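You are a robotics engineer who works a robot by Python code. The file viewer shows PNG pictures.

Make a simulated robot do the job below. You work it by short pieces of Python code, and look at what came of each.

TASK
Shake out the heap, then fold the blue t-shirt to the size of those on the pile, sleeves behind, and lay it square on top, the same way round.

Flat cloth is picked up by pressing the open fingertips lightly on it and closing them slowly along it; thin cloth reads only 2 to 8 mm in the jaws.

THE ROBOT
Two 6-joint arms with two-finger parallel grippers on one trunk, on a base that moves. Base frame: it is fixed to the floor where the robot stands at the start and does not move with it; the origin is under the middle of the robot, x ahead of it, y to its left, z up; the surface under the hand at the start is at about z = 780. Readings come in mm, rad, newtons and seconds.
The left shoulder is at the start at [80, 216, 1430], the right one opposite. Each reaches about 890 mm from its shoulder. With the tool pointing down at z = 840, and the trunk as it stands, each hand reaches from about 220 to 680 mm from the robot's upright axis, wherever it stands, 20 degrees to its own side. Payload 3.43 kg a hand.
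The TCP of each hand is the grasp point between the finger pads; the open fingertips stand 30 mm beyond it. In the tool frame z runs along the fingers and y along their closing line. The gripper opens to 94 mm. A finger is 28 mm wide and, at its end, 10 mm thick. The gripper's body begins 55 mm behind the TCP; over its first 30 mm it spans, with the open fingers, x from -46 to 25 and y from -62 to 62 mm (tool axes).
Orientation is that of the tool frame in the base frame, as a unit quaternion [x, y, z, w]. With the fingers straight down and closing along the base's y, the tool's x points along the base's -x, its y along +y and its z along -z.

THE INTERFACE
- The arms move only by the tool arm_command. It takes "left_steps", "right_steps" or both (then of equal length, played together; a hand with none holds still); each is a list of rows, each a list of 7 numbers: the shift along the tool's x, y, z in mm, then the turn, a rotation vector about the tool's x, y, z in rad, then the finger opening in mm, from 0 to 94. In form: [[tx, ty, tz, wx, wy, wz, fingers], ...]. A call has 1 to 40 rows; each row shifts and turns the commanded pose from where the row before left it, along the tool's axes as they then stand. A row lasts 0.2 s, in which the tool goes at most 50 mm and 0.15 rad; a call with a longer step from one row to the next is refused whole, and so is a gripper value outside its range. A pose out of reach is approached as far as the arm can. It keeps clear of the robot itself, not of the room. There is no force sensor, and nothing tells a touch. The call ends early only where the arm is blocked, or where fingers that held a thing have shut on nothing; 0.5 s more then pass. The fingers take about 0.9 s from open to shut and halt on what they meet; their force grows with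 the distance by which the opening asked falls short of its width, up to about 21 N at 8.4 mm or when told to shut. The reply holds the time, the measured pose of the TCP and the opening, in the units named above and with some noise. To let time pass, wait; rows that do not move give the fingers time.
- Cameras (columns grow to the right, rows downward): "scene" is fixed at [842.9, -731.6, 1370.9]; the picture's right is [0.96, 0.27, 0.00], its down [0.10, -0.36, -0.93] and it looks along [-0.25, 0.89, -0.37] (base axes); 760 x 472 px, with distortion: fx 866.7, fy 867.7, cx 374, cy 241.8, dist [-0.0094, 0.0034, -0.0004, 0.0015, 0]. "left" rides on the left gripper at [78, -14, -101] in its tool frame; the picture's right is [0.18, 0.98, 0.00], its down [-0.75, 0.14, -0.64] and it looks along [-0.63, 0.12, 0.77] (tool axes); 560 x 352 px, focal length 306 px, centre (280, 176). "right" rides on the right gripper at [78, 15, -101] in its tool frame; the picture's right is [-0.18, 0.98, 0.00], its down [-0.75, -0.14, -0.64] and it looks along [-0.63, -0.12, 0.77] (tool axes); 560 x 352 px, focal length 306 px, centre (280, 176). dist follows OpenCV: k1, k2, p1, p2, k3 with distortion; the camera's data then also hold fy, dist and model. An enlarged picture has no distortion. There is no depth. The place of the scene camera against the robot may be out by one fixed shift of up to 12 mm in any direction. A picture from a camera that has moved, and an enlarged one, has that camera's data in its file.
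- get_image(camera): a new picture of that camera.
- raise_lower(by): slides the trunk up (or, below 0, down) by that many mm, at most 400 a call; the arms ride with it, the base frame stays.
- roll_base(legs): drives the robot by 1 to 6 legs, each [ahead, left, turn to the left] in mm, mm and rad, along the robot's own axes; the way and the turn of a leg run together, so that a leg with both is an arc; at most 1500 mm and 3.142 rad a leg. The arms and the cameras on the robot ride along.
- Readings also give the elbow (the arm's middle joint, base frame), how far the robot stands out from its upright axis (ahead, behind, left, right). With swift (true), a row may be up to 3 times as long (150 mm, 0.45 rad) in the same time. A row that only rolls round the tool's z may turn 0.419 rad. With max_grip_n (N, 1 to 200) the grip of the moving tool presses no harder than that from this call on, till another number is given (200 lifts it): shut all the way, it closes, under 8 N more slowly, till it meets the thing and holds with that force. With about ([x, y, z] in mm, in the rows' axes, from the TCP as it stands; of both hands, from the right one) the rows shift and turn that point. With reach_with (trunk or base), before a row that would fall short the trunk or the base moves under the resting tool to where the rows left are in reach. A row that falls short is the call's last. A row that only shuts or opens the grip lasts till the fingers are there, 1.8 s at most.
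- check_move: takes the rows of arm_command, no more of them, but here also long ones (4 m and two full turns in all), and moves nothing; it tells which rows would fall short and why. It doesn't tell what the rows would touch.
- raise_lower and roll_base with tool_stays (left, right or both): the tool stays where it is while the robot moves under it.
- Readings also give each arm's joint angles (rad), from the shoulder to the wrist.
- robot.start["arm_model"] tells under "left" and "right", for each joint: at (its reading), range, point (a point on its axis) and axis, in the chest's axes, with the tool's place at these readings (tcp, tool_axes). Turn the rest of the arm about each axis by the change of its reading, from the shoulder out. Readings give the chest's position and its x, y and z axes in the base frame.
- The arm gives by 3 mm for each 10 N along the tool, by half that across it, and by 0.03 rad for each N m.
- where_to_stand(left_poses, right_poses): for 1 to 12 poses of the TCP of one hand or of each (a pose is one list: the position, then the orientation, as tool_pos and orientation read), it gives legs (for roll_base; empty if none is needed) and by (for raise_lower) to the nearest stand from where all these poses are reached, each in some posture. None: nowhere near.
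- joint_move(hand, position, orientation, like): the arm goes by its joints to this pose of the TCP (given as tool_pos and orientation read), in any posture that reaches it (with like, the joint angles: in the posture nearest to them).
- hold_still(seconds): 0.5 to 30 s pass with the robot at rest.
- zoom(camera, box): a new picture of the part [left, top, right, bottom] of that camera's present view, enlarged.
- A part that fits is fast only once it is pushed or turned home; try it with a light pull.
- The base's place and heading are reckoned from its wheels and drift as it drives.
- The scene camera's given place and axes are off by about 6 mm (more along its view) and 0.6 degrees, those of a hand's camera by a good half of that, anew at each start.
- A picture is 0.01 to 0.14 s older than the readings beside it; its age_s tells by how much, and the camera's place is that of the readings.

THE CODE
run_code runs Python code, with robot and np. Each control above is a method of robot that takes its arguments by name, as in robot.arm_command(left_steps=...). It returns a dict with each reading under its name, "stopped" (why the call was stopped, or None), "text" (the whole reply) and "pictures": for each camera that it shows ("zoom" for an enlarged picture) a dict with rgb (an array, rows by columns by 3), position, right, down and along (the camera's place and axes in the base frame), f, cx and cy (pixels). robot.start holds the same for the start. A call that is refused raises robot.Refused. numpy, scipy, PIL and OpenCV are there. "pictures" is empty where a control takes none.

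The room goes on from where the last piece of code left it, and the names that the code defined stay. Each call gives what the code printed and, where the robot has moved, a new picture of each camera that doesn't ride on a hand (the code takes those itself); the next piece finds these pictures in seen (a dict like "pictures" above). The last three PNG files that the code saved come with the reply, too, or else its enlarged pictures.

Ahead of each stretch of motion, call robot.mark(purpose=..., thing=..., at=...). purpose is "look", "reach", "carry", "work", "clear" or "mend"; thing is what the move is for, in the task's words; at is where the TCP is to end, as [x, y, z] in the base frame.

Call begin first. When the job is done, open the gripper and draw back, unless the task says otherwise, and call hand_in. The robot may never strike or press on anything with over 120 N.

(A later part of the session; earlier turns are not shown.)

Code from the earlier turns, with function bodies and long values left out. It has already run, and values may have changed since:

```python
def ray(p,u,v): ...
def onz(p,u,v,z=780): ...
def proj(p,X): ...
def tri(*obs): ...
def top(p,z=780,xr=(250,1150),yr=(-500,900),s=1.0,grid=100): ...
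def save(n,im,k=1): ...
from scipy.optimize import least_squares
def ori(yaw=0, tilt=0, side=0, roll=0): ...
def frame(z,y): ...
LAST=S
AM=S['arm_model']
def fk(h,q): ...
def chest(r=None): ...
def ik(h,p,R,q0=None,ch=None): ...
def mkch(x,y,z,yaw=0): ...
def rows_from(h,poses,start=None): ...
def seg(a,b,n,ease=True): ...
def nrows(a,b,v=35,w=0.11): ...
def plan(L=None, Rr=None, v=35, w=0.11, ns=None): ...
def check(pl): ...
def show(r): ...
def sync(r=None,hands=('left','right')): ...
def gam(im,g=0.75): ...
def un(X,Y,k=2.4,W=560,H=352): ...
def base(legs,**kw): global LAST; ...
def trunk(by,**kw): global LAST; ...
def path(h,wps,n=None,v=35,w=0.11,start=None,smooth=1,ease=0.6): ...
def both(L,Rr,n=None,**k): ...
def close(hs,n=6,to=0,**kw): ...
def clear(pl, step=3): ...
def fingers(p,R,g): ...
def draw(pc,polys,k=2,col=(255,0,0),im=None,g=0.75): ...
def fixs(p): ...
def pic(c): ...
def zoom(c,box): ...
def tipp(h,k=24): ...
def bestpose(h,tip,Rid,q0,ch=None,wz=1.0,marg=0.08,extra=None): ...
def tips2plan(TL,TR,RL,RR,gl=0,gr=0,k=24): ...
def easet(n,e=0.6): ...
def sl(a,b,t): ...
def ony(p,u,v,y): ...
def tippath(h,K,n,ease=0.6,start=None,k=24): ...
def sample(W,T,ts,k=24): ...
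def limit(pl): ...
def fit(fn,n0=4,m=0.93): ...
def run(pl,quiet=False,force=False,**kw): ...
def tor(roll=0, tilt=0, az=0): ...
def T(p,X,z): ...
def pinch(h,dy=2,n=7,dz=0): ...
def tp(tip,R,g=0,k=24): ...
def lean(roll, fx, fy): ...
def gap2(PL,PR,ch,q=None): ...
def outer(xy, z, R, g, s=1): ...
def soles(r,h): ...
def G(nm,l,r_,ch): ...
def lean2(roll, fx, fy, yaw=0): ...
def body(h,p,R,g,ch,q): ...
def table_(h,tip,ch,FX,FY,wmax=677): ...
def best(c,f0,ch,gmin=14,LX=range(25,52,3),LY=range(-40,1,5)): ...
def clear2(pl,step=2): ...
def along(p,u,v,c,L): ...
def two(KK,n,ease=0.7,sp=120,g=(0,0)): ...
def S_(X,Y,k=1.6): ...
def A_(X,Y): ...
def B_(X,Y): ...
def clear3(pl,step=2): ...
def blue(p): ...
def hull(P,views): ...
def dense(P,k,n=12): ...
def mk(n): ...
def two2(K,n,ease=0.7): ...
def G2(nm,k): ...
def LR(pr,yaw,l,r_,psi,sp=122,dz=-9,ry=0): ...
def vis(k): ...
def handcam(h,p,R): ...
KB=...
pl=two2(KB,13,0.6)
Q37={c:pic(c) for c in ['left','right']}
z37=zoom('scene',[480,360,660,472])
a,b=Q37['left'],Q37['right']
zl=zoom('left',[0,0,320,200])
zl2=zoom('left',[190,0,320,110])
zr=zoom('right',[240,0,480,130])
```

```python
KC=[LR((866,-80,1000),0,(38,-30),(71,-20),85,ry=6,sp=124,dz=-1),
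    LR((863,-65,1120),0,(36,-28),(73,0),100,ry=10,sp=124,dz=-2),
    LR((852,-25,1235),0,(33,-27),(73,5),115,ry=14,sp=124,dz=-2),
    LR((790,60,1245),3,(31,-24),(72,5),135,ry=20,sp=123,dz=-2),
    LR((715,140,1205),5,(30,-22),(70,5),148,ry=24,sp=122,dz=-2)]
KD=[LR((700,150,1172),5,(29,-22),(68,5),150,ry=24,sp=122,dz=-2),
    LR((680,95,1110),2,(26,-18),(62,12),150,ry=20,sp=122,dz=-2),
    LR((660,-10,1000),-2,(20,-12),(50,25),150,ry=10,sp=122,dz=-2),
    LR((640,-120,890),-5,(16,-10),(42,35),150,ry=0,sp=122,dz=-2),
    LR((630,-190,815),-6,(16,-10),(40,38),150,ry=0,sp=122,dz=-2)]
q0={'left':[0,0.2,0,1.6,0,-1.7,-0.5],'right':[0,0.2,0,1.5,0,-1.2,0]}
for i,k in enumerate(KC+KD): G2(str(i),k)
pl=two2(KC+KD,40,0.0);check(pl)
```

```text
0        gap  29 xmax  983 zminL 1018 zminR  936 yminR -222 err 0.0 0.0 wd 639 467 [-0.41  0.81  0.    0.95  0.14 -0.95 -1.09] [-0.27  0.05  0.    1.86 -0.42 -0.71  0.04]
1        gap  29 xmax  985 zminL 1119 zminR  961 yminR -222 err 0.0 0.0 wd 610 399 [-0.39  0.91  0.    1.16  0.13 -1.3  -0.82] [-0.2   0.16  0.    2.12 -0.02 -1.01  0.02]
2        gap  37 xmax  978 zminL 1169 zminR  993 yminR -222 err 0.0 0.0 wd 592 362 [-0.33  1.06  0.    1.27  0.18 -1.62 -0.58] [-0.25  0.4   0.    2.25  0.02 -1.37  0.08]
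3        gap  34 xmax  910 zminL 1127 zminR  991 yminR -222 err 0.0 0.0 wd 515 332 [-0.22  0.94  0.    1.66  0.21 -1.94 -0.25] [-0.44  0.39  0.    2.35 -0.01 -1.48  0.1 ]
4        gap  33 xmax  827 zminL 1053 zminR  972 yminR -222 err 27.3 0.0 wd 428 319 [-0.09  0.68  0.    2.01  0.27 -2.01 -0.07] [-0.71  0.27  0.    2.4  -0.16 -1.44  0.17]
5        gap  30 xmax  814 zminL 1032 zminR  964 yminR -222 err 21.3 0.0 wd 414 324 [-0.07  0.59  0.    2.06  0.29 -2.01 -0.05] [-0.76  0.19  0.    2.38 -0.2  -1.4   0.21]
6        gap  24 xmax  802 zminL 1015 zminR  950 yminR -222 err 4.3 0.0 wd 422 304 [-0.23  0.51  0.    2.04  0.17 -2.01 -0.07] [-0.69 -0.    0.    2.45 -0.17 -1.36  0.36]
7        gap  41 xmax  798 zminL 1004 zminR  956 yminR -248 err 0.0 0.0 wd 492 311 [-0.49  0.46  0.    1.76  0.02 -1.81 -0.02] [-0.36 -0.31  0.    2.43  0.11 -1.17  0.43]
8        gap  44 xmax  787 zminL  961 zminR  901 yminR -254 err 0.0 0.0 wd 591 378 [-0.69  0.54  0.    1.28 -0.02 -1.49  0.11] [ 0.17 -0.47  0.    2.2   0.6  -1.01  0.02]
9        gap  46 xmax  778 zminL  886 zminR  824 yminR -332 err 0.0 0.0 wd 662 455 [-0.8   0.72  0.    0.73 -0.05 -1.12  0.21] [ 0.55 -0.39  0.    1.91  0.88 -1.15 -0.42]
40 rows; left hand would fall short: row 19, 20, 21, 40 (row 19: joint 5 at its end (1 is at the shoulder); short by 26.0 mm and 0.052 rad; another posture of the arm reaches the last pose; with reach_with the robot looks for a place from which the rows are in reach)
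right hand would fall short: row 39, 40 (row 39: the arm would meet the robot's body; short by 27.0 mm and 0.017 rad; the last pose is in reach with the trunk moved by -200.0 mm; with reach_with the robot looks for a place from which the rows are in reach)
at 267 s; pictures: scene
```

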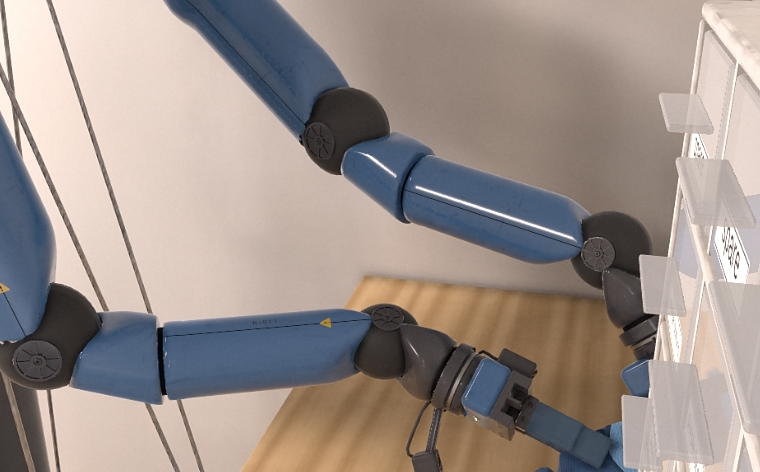

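```python
Q38={c:pic(c) for c in ['scene','left','right']}
save('a.png',Q38['scene']['rgb'],1.6)
save('b.png',gam(Q38['left']['rgb'][::-1,::-1]),2.4)
save('c.png',gam(Q38['right']['rgb'][::-1,::-1]),2.4)
```

```text
at 267 s; pictures: a.png.png, b.png.png, c.png.png
```

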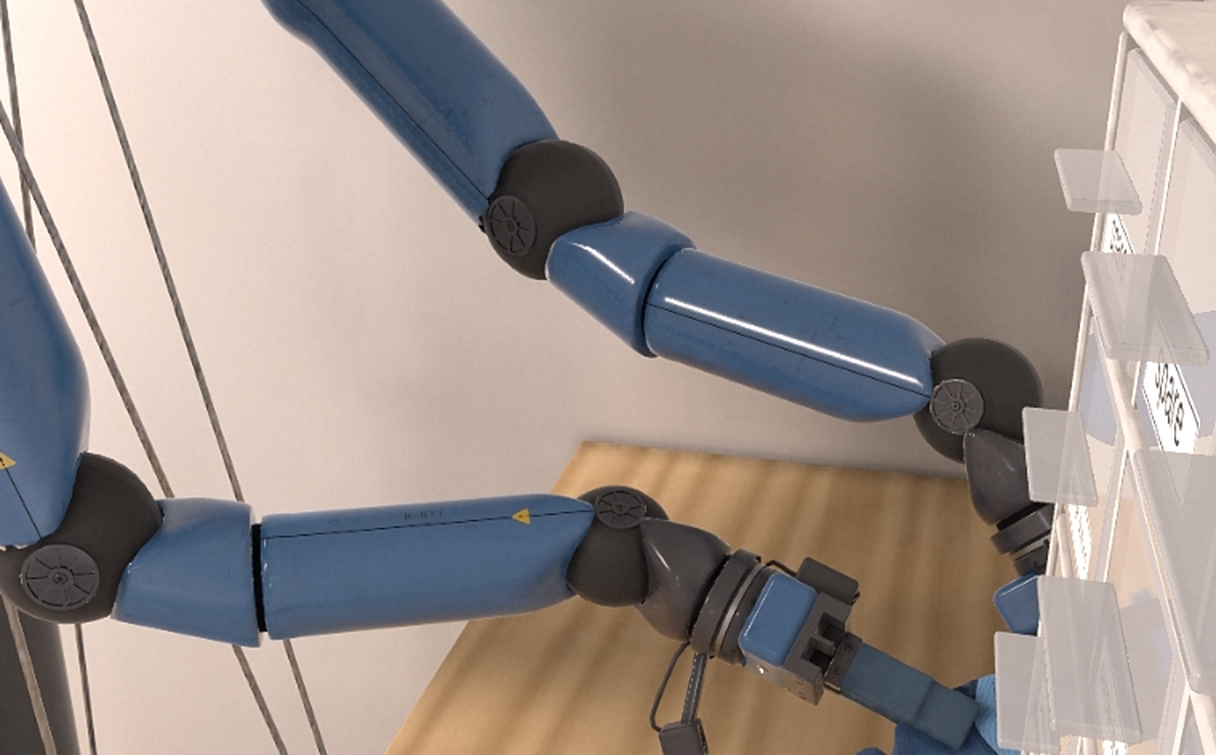

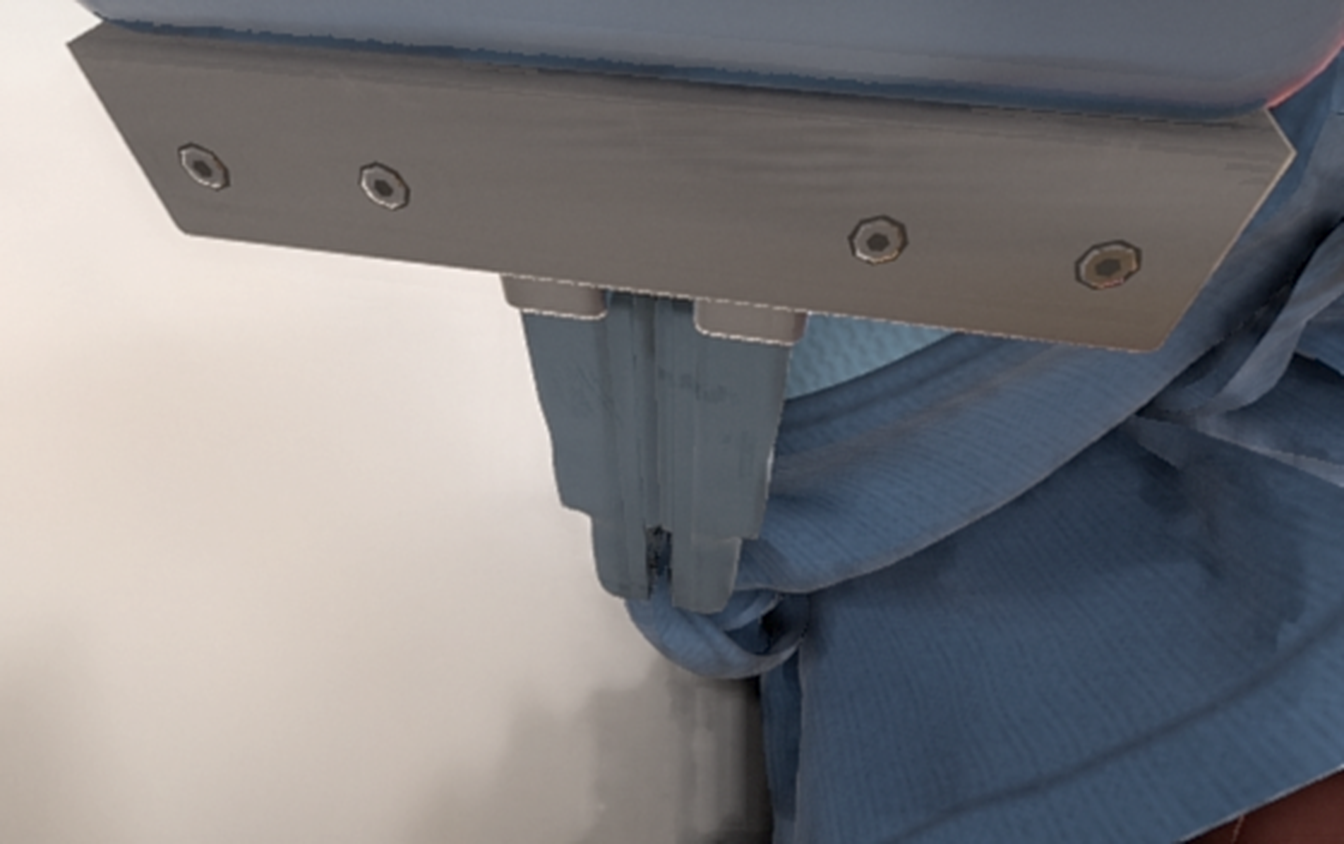

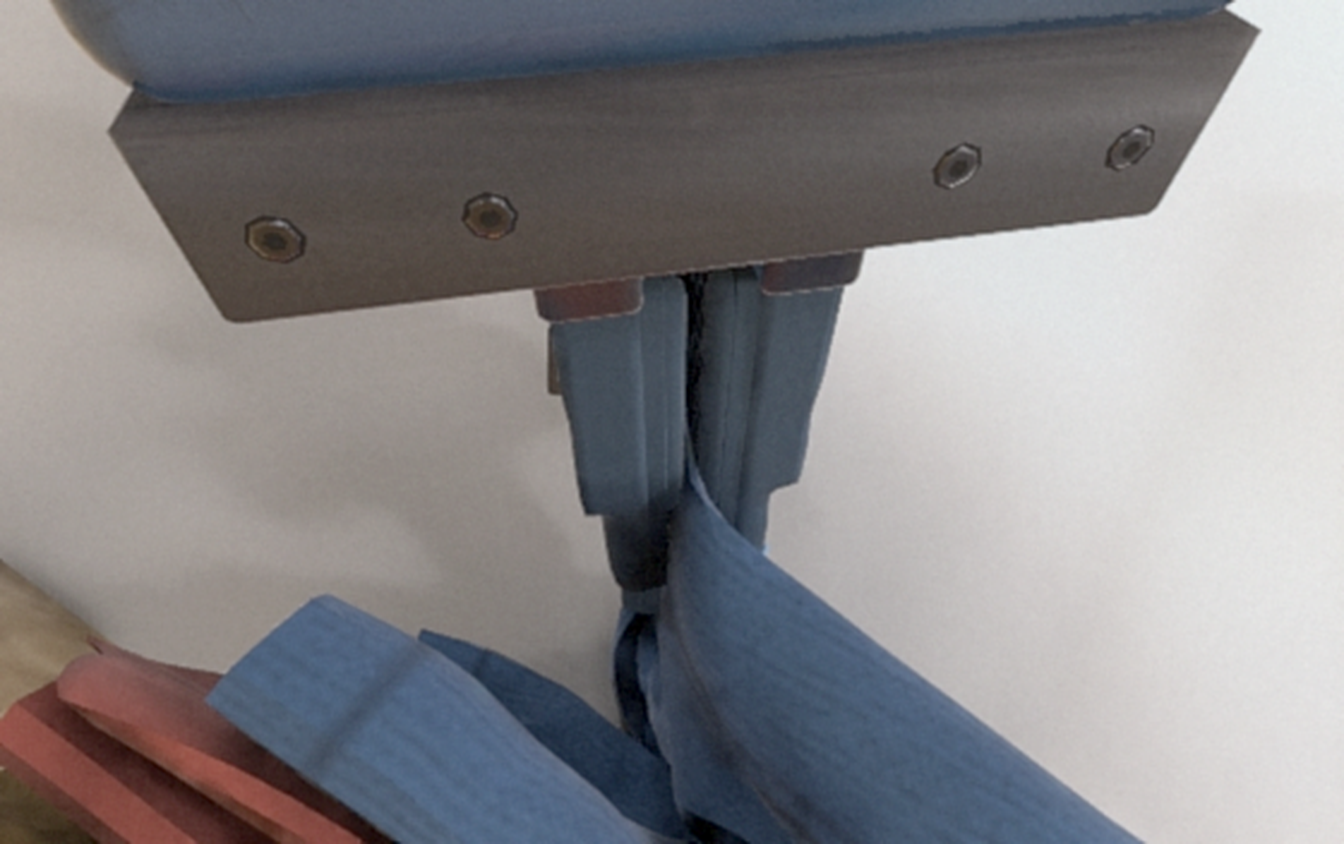

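```python
def unLR(k):
    o=[]
    for (p,R,g) in k:
        z=R.apply([0,0,1]);o.append(((p+30*z).round(0),z.round(2),R.apply([0,1,0]).round(2)))
    return o
for k in KC+KD: print(unLR(k))
print(LAST['stands out'],LAST['chest position'],LAST['left_joint angles'],LAST['right_joint angles'])
print(AM['left']['range'])
```

```text
[(array([990., -80., 999.]), array([ 0.62, -0.39, -0.68]), array([0.79, 0.23, 0.57])), (array([ 866.,  -80., 1000.]), array([ 0.95, -0.01, -0.31]), array([-0.1 ,  0.93, -0.34]))]
[(array([ 987.,  -65., 1118.]), array([ 0.59, -0.38, -0.71]), array([0.8 , 0.43, 0.43])), (array([ 863.,  -65., 1120.]), array([ 0.94,  0.17, -0.29]), array([-0.17,  0.98, -0.  ]))]
[(array([ 976.,  -25., 1233.]), array([ 0.54, -0.38, -0.75]), array([0.76, 0.6 , 0.25])), (array([ 852.,  -25., 1235.]), array([ 0.92,  0.26, -0.29]), array([-0.24,  0.97,  0.09]))]
[(array([ 913.,   66., 1243.]), array([ 0.53, -0.32, -0.78]), array([0.56, 0.82, 0.05])), (array([ 790.,   60., 1245.]), array([ 0.86,  0.4 , -0.31]), array([-0.39,  0.92,  0.09]))]
[(array([ 837.,  151., 1203.]), array([ 0.53, -0.28, -0.8 ]), array([ 0.38,  0.92, -0.07])), (array([ 715.,  140., 1205.]), array([ 0.81,  0.48, -0.34]), array([-0.48,  0.87,  0.09]))]
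[(array([ 822.,  161., 1170.]), array([ 0.51, -0.28, -0.81]), array([ 0.36,  0.93, -0.1 ])), (array([ 700.,  150., 1172.]), array([ 0.8 ,  0.48, -0.37]), array([-0.48,  0.87,  0.09]))]
[(array([ 802.,   99., 1108.]), array([ 0.45, -0.26, -0.85]), array([ 0.42,  0.91, -0.06])), (array([ 680.,   95., 1110.]), array([ 0.78,  0.42, -0.46]), array([-0.37,  0.91,  0.21]))]
[(array([782., -14., 998.]), array([ 0.33, -0.21, -0.92]), array([ 0.5 ,  0.87, -0.01])), (array([ 660.,  -10., 1000.]), array([ 0.72,  0.38, -0.58]), array([-0.13,  0.9 ,  0.42]))]
[(array([ 762., -131.,  888.]), array([ 0.26, -0.19, -0.95]), array([ 0.56,  0.83, -0.01])), (array([ 640., -120.,  890.]), array([ 0.7 ,  0.37, -0.61]), array([0.07, 0.82, 0.57]))]
[(array([ 751., -203.,  813.]), array([ 0.26, -0.19, -0.95]), array([ 0.57,  0.82, -0.01])), (array([ 630., -190.,  815.]), array([ 0.69,  0.4 , -0.6 ]), array([0.08, 0.78, 0.62]))]
[800.0, 380.0, 350.0, 350.0] [209.8, 42.0, 1360.3] [-0.349, 0.808, 0.0, 0.667, 0.258, -0.717, -1.527] [-0.464, 0.12, 0.0, 1.447, -1.15, -0.709, 0.48]
[[-1.8675, 1.8675], [-1.15192, 2.16421], [0.0, 0.0], [0.03491, 2.56563], [-2.86234, 2.86234], [-2.00713, 2.00713], [-3.00197, 3.00197]]
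at 267 s; pictures: none, as the robot has not moved
```

```python
def toLR(k):
    (pl_,Rl,_),(pr_,Rr,_)=k
    return (pl_+Rl.apply([0,0,30])),(pr_+Rr.apply([0,0,30]))
# recover parameters of KC/KD by fitting
def params(k):
    tl,tr=toLR(k);d=tl-tr;yaw=np.degrees(np.arctan2(d[1],d[0]))
    def f(x):
        a=LR(tr,yaw,(x[0],x[1]),(x[2],x[3]),x[4],ry=x[5]);return np.r_[(a[0][1].inv()*k[0][1]).as_rotvec(),(a[1][1].inv()*k[1][1]).as_rotvec()]
    s=least_squares(f,[30,-20,60,0,120,0]);return tr.round(),round(yaw,1),s.x.round(),round(np.hypot(*d[:2])),round(d[2])
for k in KC+KD: print(params(k))
def shiftK(K,s): return [tuple((p-np.array(s,float),R,g) for p,R,g in k) for k in K]
def tryK(K,n=40):
    pl=two2(K,n,0.0);t=robot.check_move(**{h+'_steps':rows_from(h,pl[h]) for h in pl})['text'];return t
for (bx,by,tz) in [(-70,120,0),(-100,120,0),(-70,120,60)]:
    yf=-25;xf=635
    K=[LR((xf+25,yf+415,1180),4,(40,-12),(66,10),150,sp=122,dz=-2,ry=20),
       LR((xf+15,yf+340,1110),3,(34,-14),(58,18),150,sp=122,dz=-2,ry=16),
       LR((xf+10,yf+220,1000),0,(24,-14),(48,28),150,sp=122,dz=-2,ry=10),
       LR((xf+5,yf+100,890),-2,(18,-14),(45,34),150,sp=122,dz=-2,ry=5),
       LR((xf,yf,815),-4,(18,-14),(45,36),150,sp=122,dz=-2,ry=5)]
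    print((bx,by,tz),tryK(KC[:4]+shiftK(K,(bx,by,tz))))
```

```text
(array([ 866.,  -80., 1000.]), np.float64(0.0), array([ 38., -30.,  71., -20.,  85.,   6.]), 124, -1)
(array([ 863.,  -65., 1120.]), np.float64(0.0), array([ 36., -28.,  73.,   0., 100.,  10.]), 124, -2)
(array([ 852.,  -25., 1235.]), np.float64(0.0), array([ 33., -27.,  73.,   5., 115.,  14.]), 124, -2)
(array([ 790.,   60., 1245.]), np.float64(3.0), array([ 31., -24.,  72.,   5., 135.,  20.]), 123, -2)
(array([ 715.,  140., 1205.]), np.float64(5.0), array([ 30., -22.,  70.,   5., 148.,  24.]), 122, -2)
(array([ 700.,  150., 1172.]), np.float64(5.0), array([ 29., -22.,  68.,   5., 150.,  24.]), 122, -2)
(array([ 680.,   95., 1110.]), np.float64(2.0), array([ 26., -18.,  62.,  12., 150.,  20.]), 122, -2)
(array([ 660.,  -10., 1000.]), np.float64(-2.0), array([ 20., -12.,  50.,  25., 150.,  10.]), 122, -2)
(array([ 640., -120.,  890.]), np.float64(-5.0), array([ 16., -10.,  42.,  35., 150.,   0.]), 122, -2)
(array([ 630., -190.,  815.]), np.float64(-6.0), array([ 16., -10.,  40.,  38., 150.,   0.]), 122, -2)
(-70, 120, 0) right hand would fall short: row 21, 22 (row 21: the arm would meet the other arm; short by 25.0 mm and 0.017 rad; another posture of the arm reaches the last pose; with reach_with the robot looks for a place from which the rows are in reach)
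(-100, 120, 0) left hand would fall short: row 40 (row 40: the arm is stretched; short by 14.0 mm and 0.0 rad; the last pose is in reach with the trunk moved by -150.0 mm; with reach_with the robot looks for a place from which the rows are in reach)
right hand would fall short: row 21, 22 (row 21: the arm would meet the other arm; short by 25.0 mm and 0.017 rad; another posture of the arm reaches the last pose; with reach_with the robot looks for a place from which the rows are in reach)
(-70, 120, 60) left hand would fall short: row 40 (row 40: the arm is stretched; short by 27.0 mm and 0.0 rad; the last pose is in reach with the trunk moved by -150.0 mm; with reach_with the robot looks for a place from which the rows are in reach)
right hand would fall short: row 21, 22 (row 21: the arm would meet the other arm; short by 15.0 mm and 0.0 rad; another posture of the arm reaches the last pose; with reach_with the robot looks for a place from which the rows are in reach)
at 267 s; pictures: scene
```

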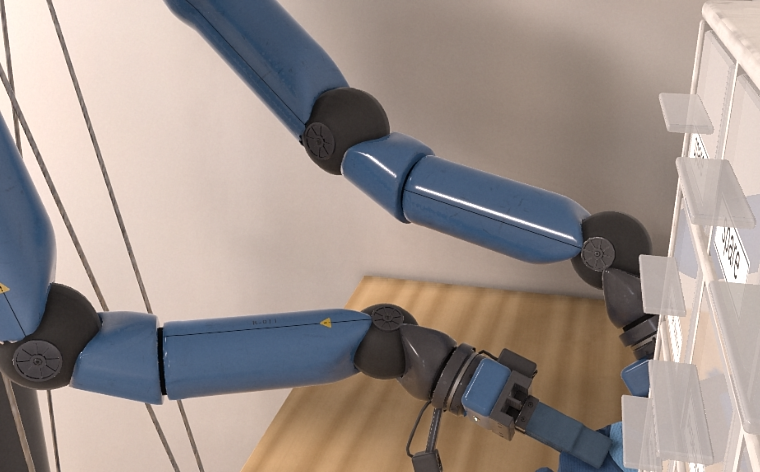

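```python
bs=(-70,120,0);yf=-25;xf=635
for l,r_,ry,yaw in [((40,-12),(66,10),20,4),((36,-25),(66,5),30,4),((36,-25),(66,5),30,14),((40,-28),(62,10),30,14),((40,-28),(62,10),25,20)]:
    k=shiftK([LR((xf+25,yf+415,1180),yaw,l,r_,150,sp=122,dz=-2,ry=ry)],bs)[0]
    G2(str((l,ry,yaw)),k)
for l,r_,ry,yaw in [((36,-25),(62,10),25,10),((32,-22),(58,15),22,8)]:
    k=shiftK([LR((xf+15,yf+340,1110),yaw,l,r_,150,sp=122,dz=-2,ry=ry)],bs)[0]
    G2(str((l,ry,yaw)),k)
```

```text
((40, -12), 20, 4) gap -34 xmax  827 zminL 1037 zminR 1004 yminR -222 err 0.0 0.0 wd 411 433 [ 0.12  0.61  0.    2.08  0.21 -1.98 -0.34] [-0.94  0.46  0.    1.99 -0.41 -1.35  0.47]
((36, -25), 30, 4) gap  13 xmax  832 zminL 1041 zminR 1001 yminR -222 err 0.0 0.0 wd 428 424 [ 0.22  0.63  0.    2.01  0.48 -1.97 -0.18] [-0.87  0.44  0.    2.03 -0.22 -1.34  0.25]
((36, -25), 30, 14) gap  26 xmax  824 zminL 1036 zminR 1000 yminR -222 err 0.0 0.0 wd 414 420 [ 0.21  0.61  0.    2.06  0.36 -1.96 -0.09] [-0.78  0.44  0.    2.04  0.03 -1.33  0.08]
((40, -28), 30, 14) gap  21 xmax  817 zminL 1024 zminR 1008 yminR -222 err 0.0 0.0 wd 402 424 [ 0.22  0.55  0.    2.11  0.37 -1.88 -0.06] [-0.76  0.48  0.    2.03  0.1  -1.42  0.13]
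((40, -28), 25, 20) gap  20 xmax  811 zminL 1021 zminR 1008 yminR -222 err 0.0 0.0 wd 393 425 [ 0.21  0.54  0.    2.14  0.28 -1.88 -0.  ] [-0.75  0.48  0.    2.02  0.12 -1.42  0.12]
((36, -25), 25, 10) gap  27 xmax  818 zminL  998 zminR  966 yminR -222 err 0.0 0.0 wd 408 386 [ 0.04  0.43  0.    2.09  0.27 -1.79 -0.08] [-0.71  0.21  0.    2.17 -0.01 -1.29  0.2 ]
((32, -22), 22, 8) gap  21 xmax  827 zminL 1009 zminR  971 yminR -222 err 0.0 0.0 wd 423 388 [ 0.03  0.48  0.    2.03  0.27 -1.88 -0.13] [-0.72  0.25  0.    2.16 -0.03 -1.38  0.33]
at 267 s; pictures: none, as the robot has not moved
```

```python
bs=(-70,123,0);yf=-30;xf=632
KC2=[KC[0],KC[1],LR((852,-30,1245),0,(35,-27),(73,5),115,sp=124,dz=-2,ry=14),LR((800,55,1262),4,(36,-25),(72,5),135,sp=123,dz=-2,ry=20)]
KE=[LR((xf+40,yf+440,1210),14,(43,-27),(66,5),150,sp=122,dz=-2,ry=29)]
KF=[LR((xf+33,yf+405,1168),12,(41,-26),(64,8),150,sp=122,dz=-2,ry=28),
    LR((xf+22,yf+335,1105),8,(36,-25),(60,12),150,sp=122,dz=-2,ry=25),
    LR((xf+12,yf+220,1000),3,(26,-18),(50,25),150,sp=122,dz=-2,ry=16),
    LR((xf+5,yf+100,890),0,(19,-14),(45,34),150,sp=122,dz=-2,ry=7),
    LR((xf,yf,815),-2,(18,-14),(42,37),150,sp=122,dz=-2,ry=2)]
for k in KC2: G2('c',k)
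for k in shiftK(KE+KF,bs): G2('e',k)
print(tryK(KC2+shiftK(KE+KF,bs)))
```

```text
c        gap  29 xmax  983 zminL 1018 zminR  936 yminR -222 err 0.0 0.0 wd 639 467 [-0.41  0.81  0.    0.95  0.14 -0.95 -1.09] [-0.27  0.05  0.    1.86 -0.42 -0.71  0.04]
c        gap  29 xmax  985 zminL 1119 zminR  961 yminR -222 err 0.0 0.0 wd 610 399 [-0.39  0.91  0.    1.16  0.13 -1.3  -0.82] [-0.2   0.16  0.    2.12 -0.02 -1.01  0.02]
c        gap  33 xmax  975 zminL 1169 zminR  997 yminR -222 err 0.0 0.0 wd 589 360 [-0.35  1.06  0.    1.29  0.15 -1.61 -0.57] [-0.24  0.42  0.    2.26  0.03 -1.41  0.08]
c        gap  30 xmax  910 zminL 1128 zminR 1002 yminR -222 err 0.0 0.0 wd 510 338 [-0.24  0.94  0.    1.68  0.15 -1.88 -0.22] [-0.41  0.45  0.    2.33  0.04 -1.53  0.08]
e        gap  15 xmax  825 zminL 1040 zminR 1020 yminR -222 err 0.0 0.0 wd 407 435 [ 0.24  0.62  0.    2.09  0.35 -1.88 -0.07] [-0.8   0.54  0.    1.99 -0.01 -1.37  0.1 ]
e        gap  19 xmax  823 zminL 1018 zminR  996 yminR -222 err 0.0 0.0 wd 404 415 [ 0.16  0.53  0.    2.1   0.31 -1.84 -0.09] [-0.76  0.41  0.    2.06  0.01 -1.35  0.15]
e        gap  27 xmax  823 zminL  998 zminR  966 yminR -222 err 0.0 0.0 wd 416 384 [ 0.01  0.43  0.    2.06  0.27 -1.77 -0.09] [-0.68  0.21  0.    2.17  0.01 -1.33  0.23]
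e        gap  45 xmax  835 zminL  995 zminR  948 yminR -222 err 0.0 0.0 wd 484 375 [-0.27  0.41  0.    1.79  0.12 -1.66 -0.08] [-0.42 -0.06  0.    2.2   0.22 -1.22  0.32]
e        gap  49 xmax  844 zminL  956 zminR  899 yminR -224 err 0.0 0.0 wd 588 425 [-0.5   0.52  0.    1.29  0.04 -1.4   0.03] [-0.04 -0.25  0.    2.02  0.57 -1.    0.05]
e        gap  49 xmax  843 zminL  881 zminR  823 yminR -306 err 0.0 0.0 wd 672 487 [-0.66  0.78  0.    0.59  0.01 -0.97  0.14] [ 0.31 -0.23  0.    1.78  0.83 -1.03 -0.31]
every row is in reach
at 267 s; pictures: scene
```

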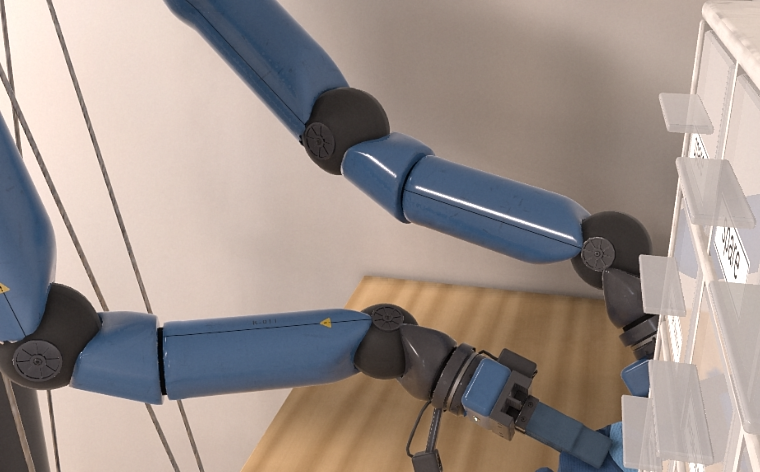

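```python
for k in shiftK(KE+KF,bs):
    A=body('left',*k[0][:2],8,chest(),q0['left']);i=np.argmax(A[2][:,1]+A[3]);print((A[2][i]+bs).round(),A[3][i])
Q=Q38['scene']
# wall/table junction in scene picture
for u,v in [(583/1.6,442/1.6),(465/1.6,622/1.6),(800/1.6,460/1.6),(1020/1.6,478/1.6)]: print(onz(Q,u,v,780))
```

```text
[ 616.  476. 1361.] 48
[ 617.  444. 1325.] 48
[ 627.  382. 1275.] 48
[ 220.  380. 1360.] 48
[ 220.  380. 1360.] 48
[ 220.  380. 1360.] 48
[464.64465389 544.7420029  780.        ]
[473.37675745 176.39195031 780.        ]
[690.07745843 562.12329717 780.        ]
[905.81832913 579.20175484 780.        ]
at 267 s; pictures: none, as the robot has not moved
```

```python
pl=fit(lambda n:two2(KC2,n,0.6),n0=22)
print(len(pl['left']));clear2(pl,3)
robot.mark(purpose='mend',thing='blue t-shirt',at=[float(v) for v in KC2[-1][1][0]])
r=run(pl)
Q39={c:pic(c) for c in ['scene','left','right']}
save('a',Q39['scene']['rgb'],1.6)
save('b',gam(Q39['left']['rgb'][::-1,::-1]),2.4)
save('c',gam(Q39['right']['rgb'][::-1,::-1]),2.4)
```

```text
22
gaps [31. 29. 29. 28. 30. 34. 32. 30. 30.] xmax 1006 ymin -222 err 0.0 0.0 wdL 665
t 271.6 stopped: None
left [903.2, 73.6, 1284.2] err [-1.2  1.   2.2] 0.005 grip 3.2 q [-0.243, 0.941, 0.0, 1.686, 0.154, -1.888, -0.22]
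right [775.0, 44.8, 1272.8] err [0.7 2.1 1.6] 0.006 grip 7.2 q [-0.415, 0.456, 0.0, 2.33, 0.028, -1.531, 0.077]
base [209.3, 39.0, -0.002] chest [209.7, 42.2, 1360.3]
at 272 s; pictures: scene, a.png, b.png, c.png
```

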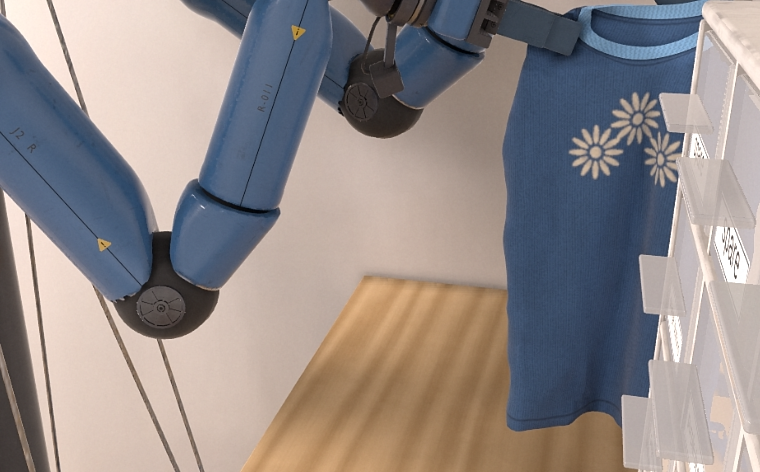

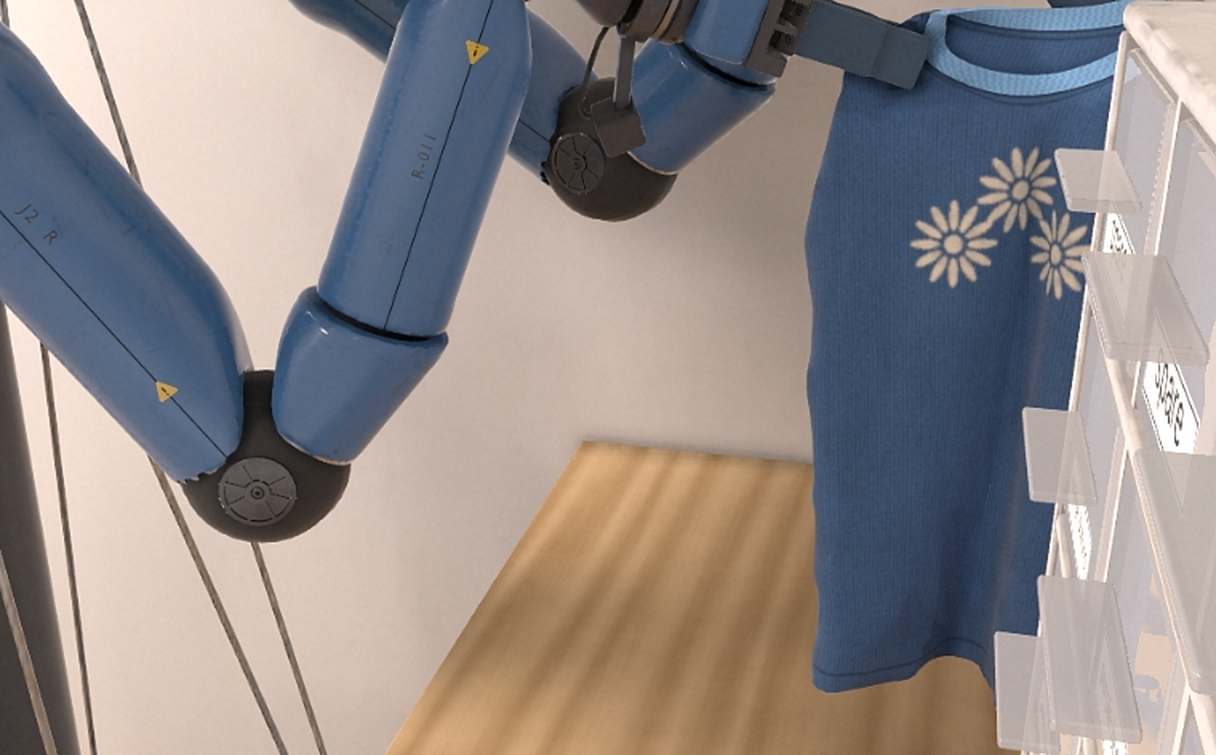

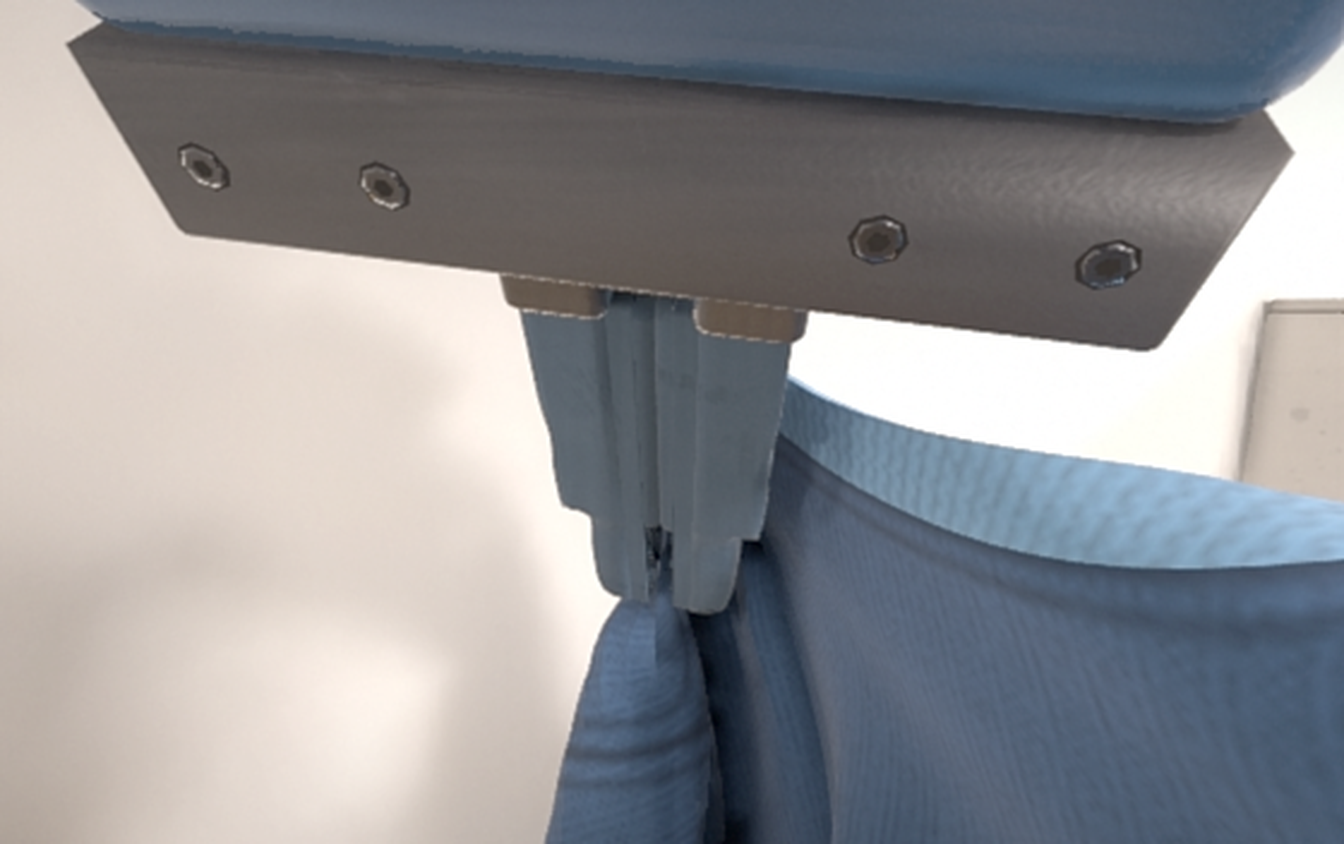

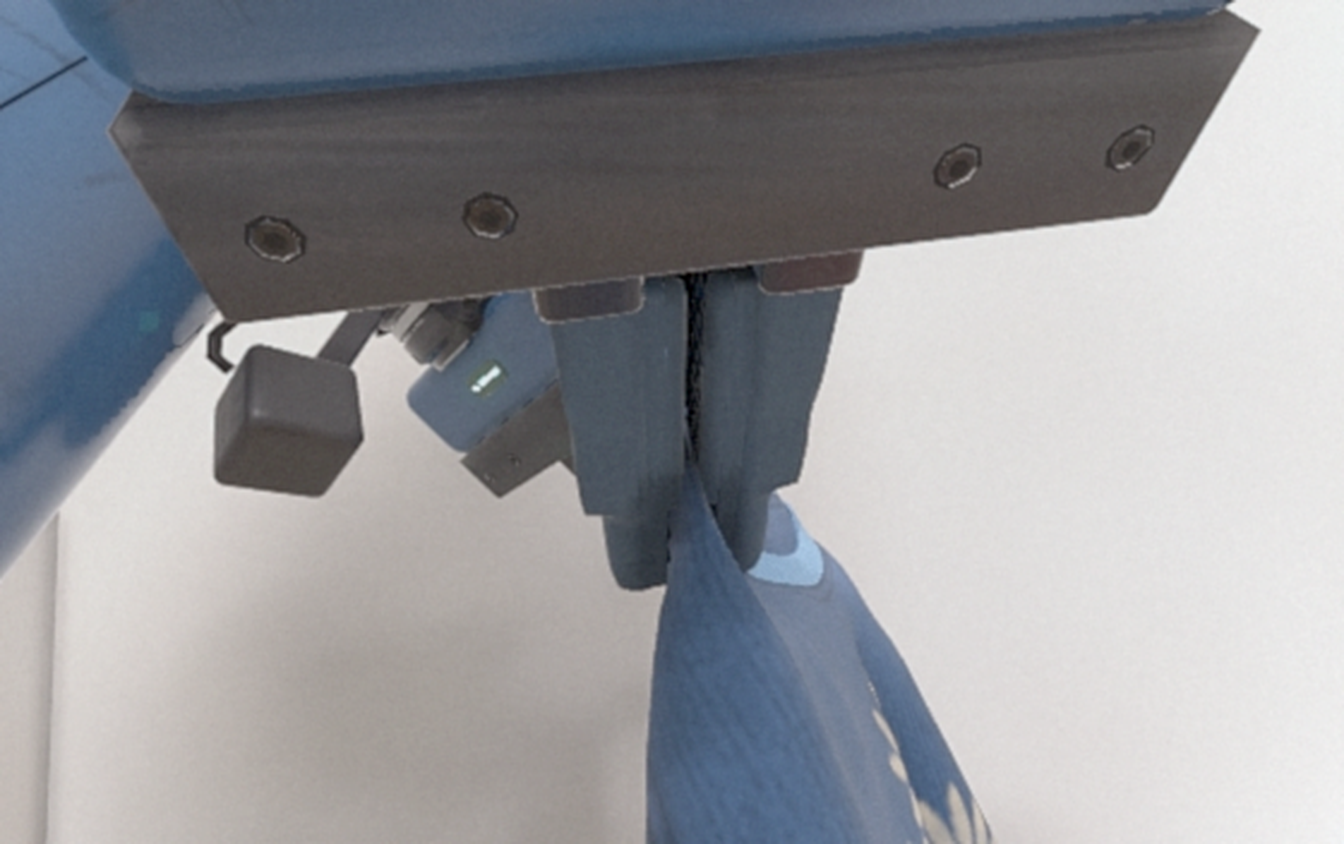

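```python
robot.mark(purpose='mend',thing='blue t-shirt',at=[705,168,1272])
r=base([[-70,123,0]])
Q40={c:pic(c) for c in ['scene','left','right']}
save('a',Q40['scene']['rgb'],1.6)
```

```text
t 273.9 stopped: None
left [837.7, 189.1, 1283.0] err [0. 0. 0.] 0.0 grip 3.2 q [-0.243, 0.941, 0.0, 1.684, 0.154, -1.888, -0.22]
right [709.1, 160.8, 1271.9] err [0. 0. 0.] 0.0 grip 7.2 q [-0.414, 0.456, 0.0, 2.33, 0.03, -1.529, 0.077]
base [143.1, 160.2, -0.008] chest [143.9, 159.5, 1360.3]
[730.0, 410.0, 340.0, 350.0]
at 274 s; pictures: scene, a.png
```

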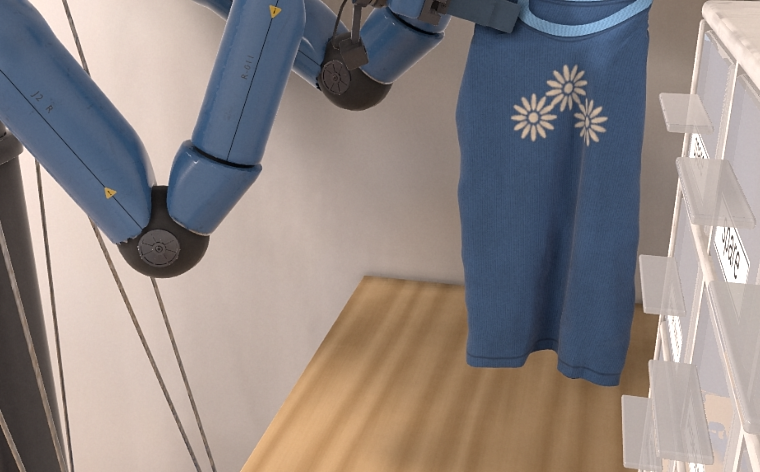

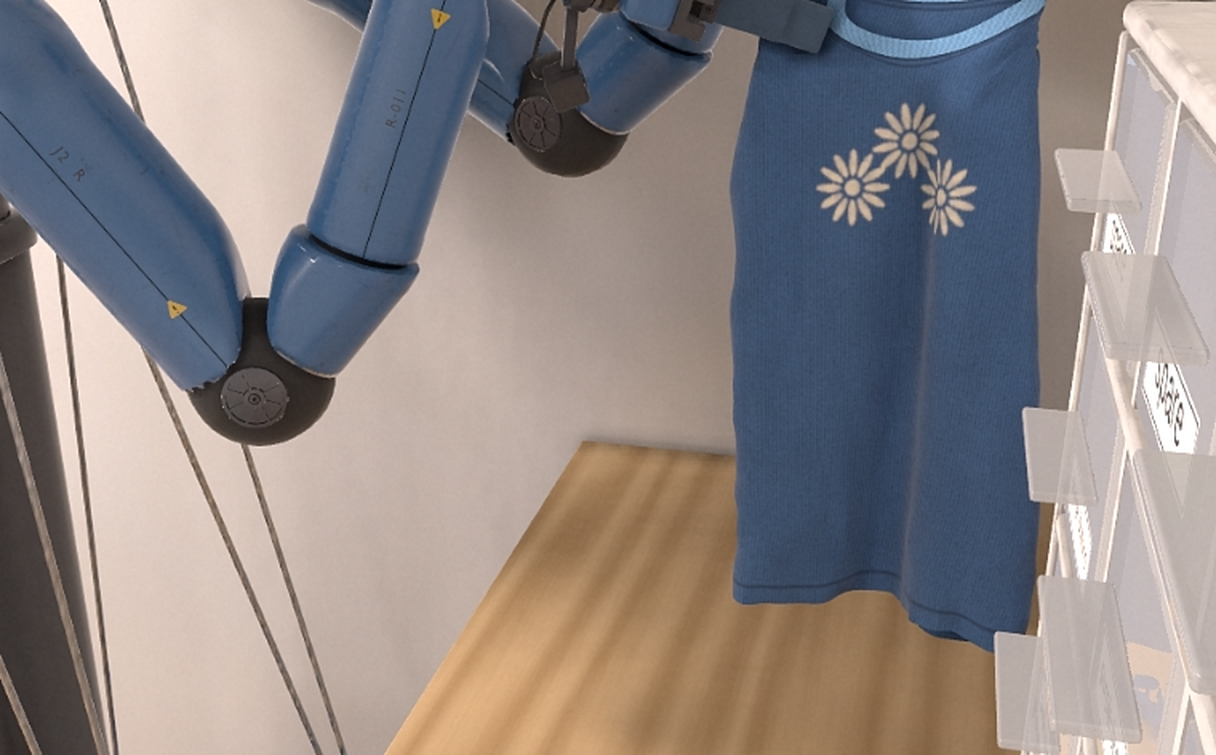

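```python
xf=636;yf=-32
KE=[LR((xf+40,yf+440,1222),14,(43,-27),(66,5),150,sp=123,dz=-2,ry=29)]
pl=fit(lambda n:two2(KE,n,0.9),n0=12)
print(len(pl['left']));clear2(pl,3)
robot.mark(purpose='mend',thing='blue t-shirt',at=[float(v) for v in KE[-1][1][0]])
r=run(pl)
Q41={c:pic(c) for c in ['scene','left','right']}
save('a',Q41['scene']['rgb'],1.6)
save('b',gam(Q41['left']['rgb'][::-1,::-1]),2.4)
save('c',gam(Q41['right']['rgb'][::-1,::-1]),2.4)
```

```text
12
gaps [28. 27. 24. 17. 15.] xmax 865 ymin -105 err 0.0 0.0 wdL 506
t 277.4 stopped: None
left [770.2, 445.2, 1239.2] err [-2.9  2.7 -0.3] 0.009 grip 3.2 q [0.255, 0.649, 0.0, 2.093, 0.368, -1.908, -0.061]
right [656.8, 391.9, 1234.4] err [0.1 3.4 0.2] 0.007 grip 7.0 q [-0.808, 0.569, 0.0, 1.977, -0.017, -1.391, 0.103]
base [143.1, 160.2, -0.008] chest [142.4, 162.9, 1360.3]
at 278 s; pictures: scene, a.png, b.png, c.png
```

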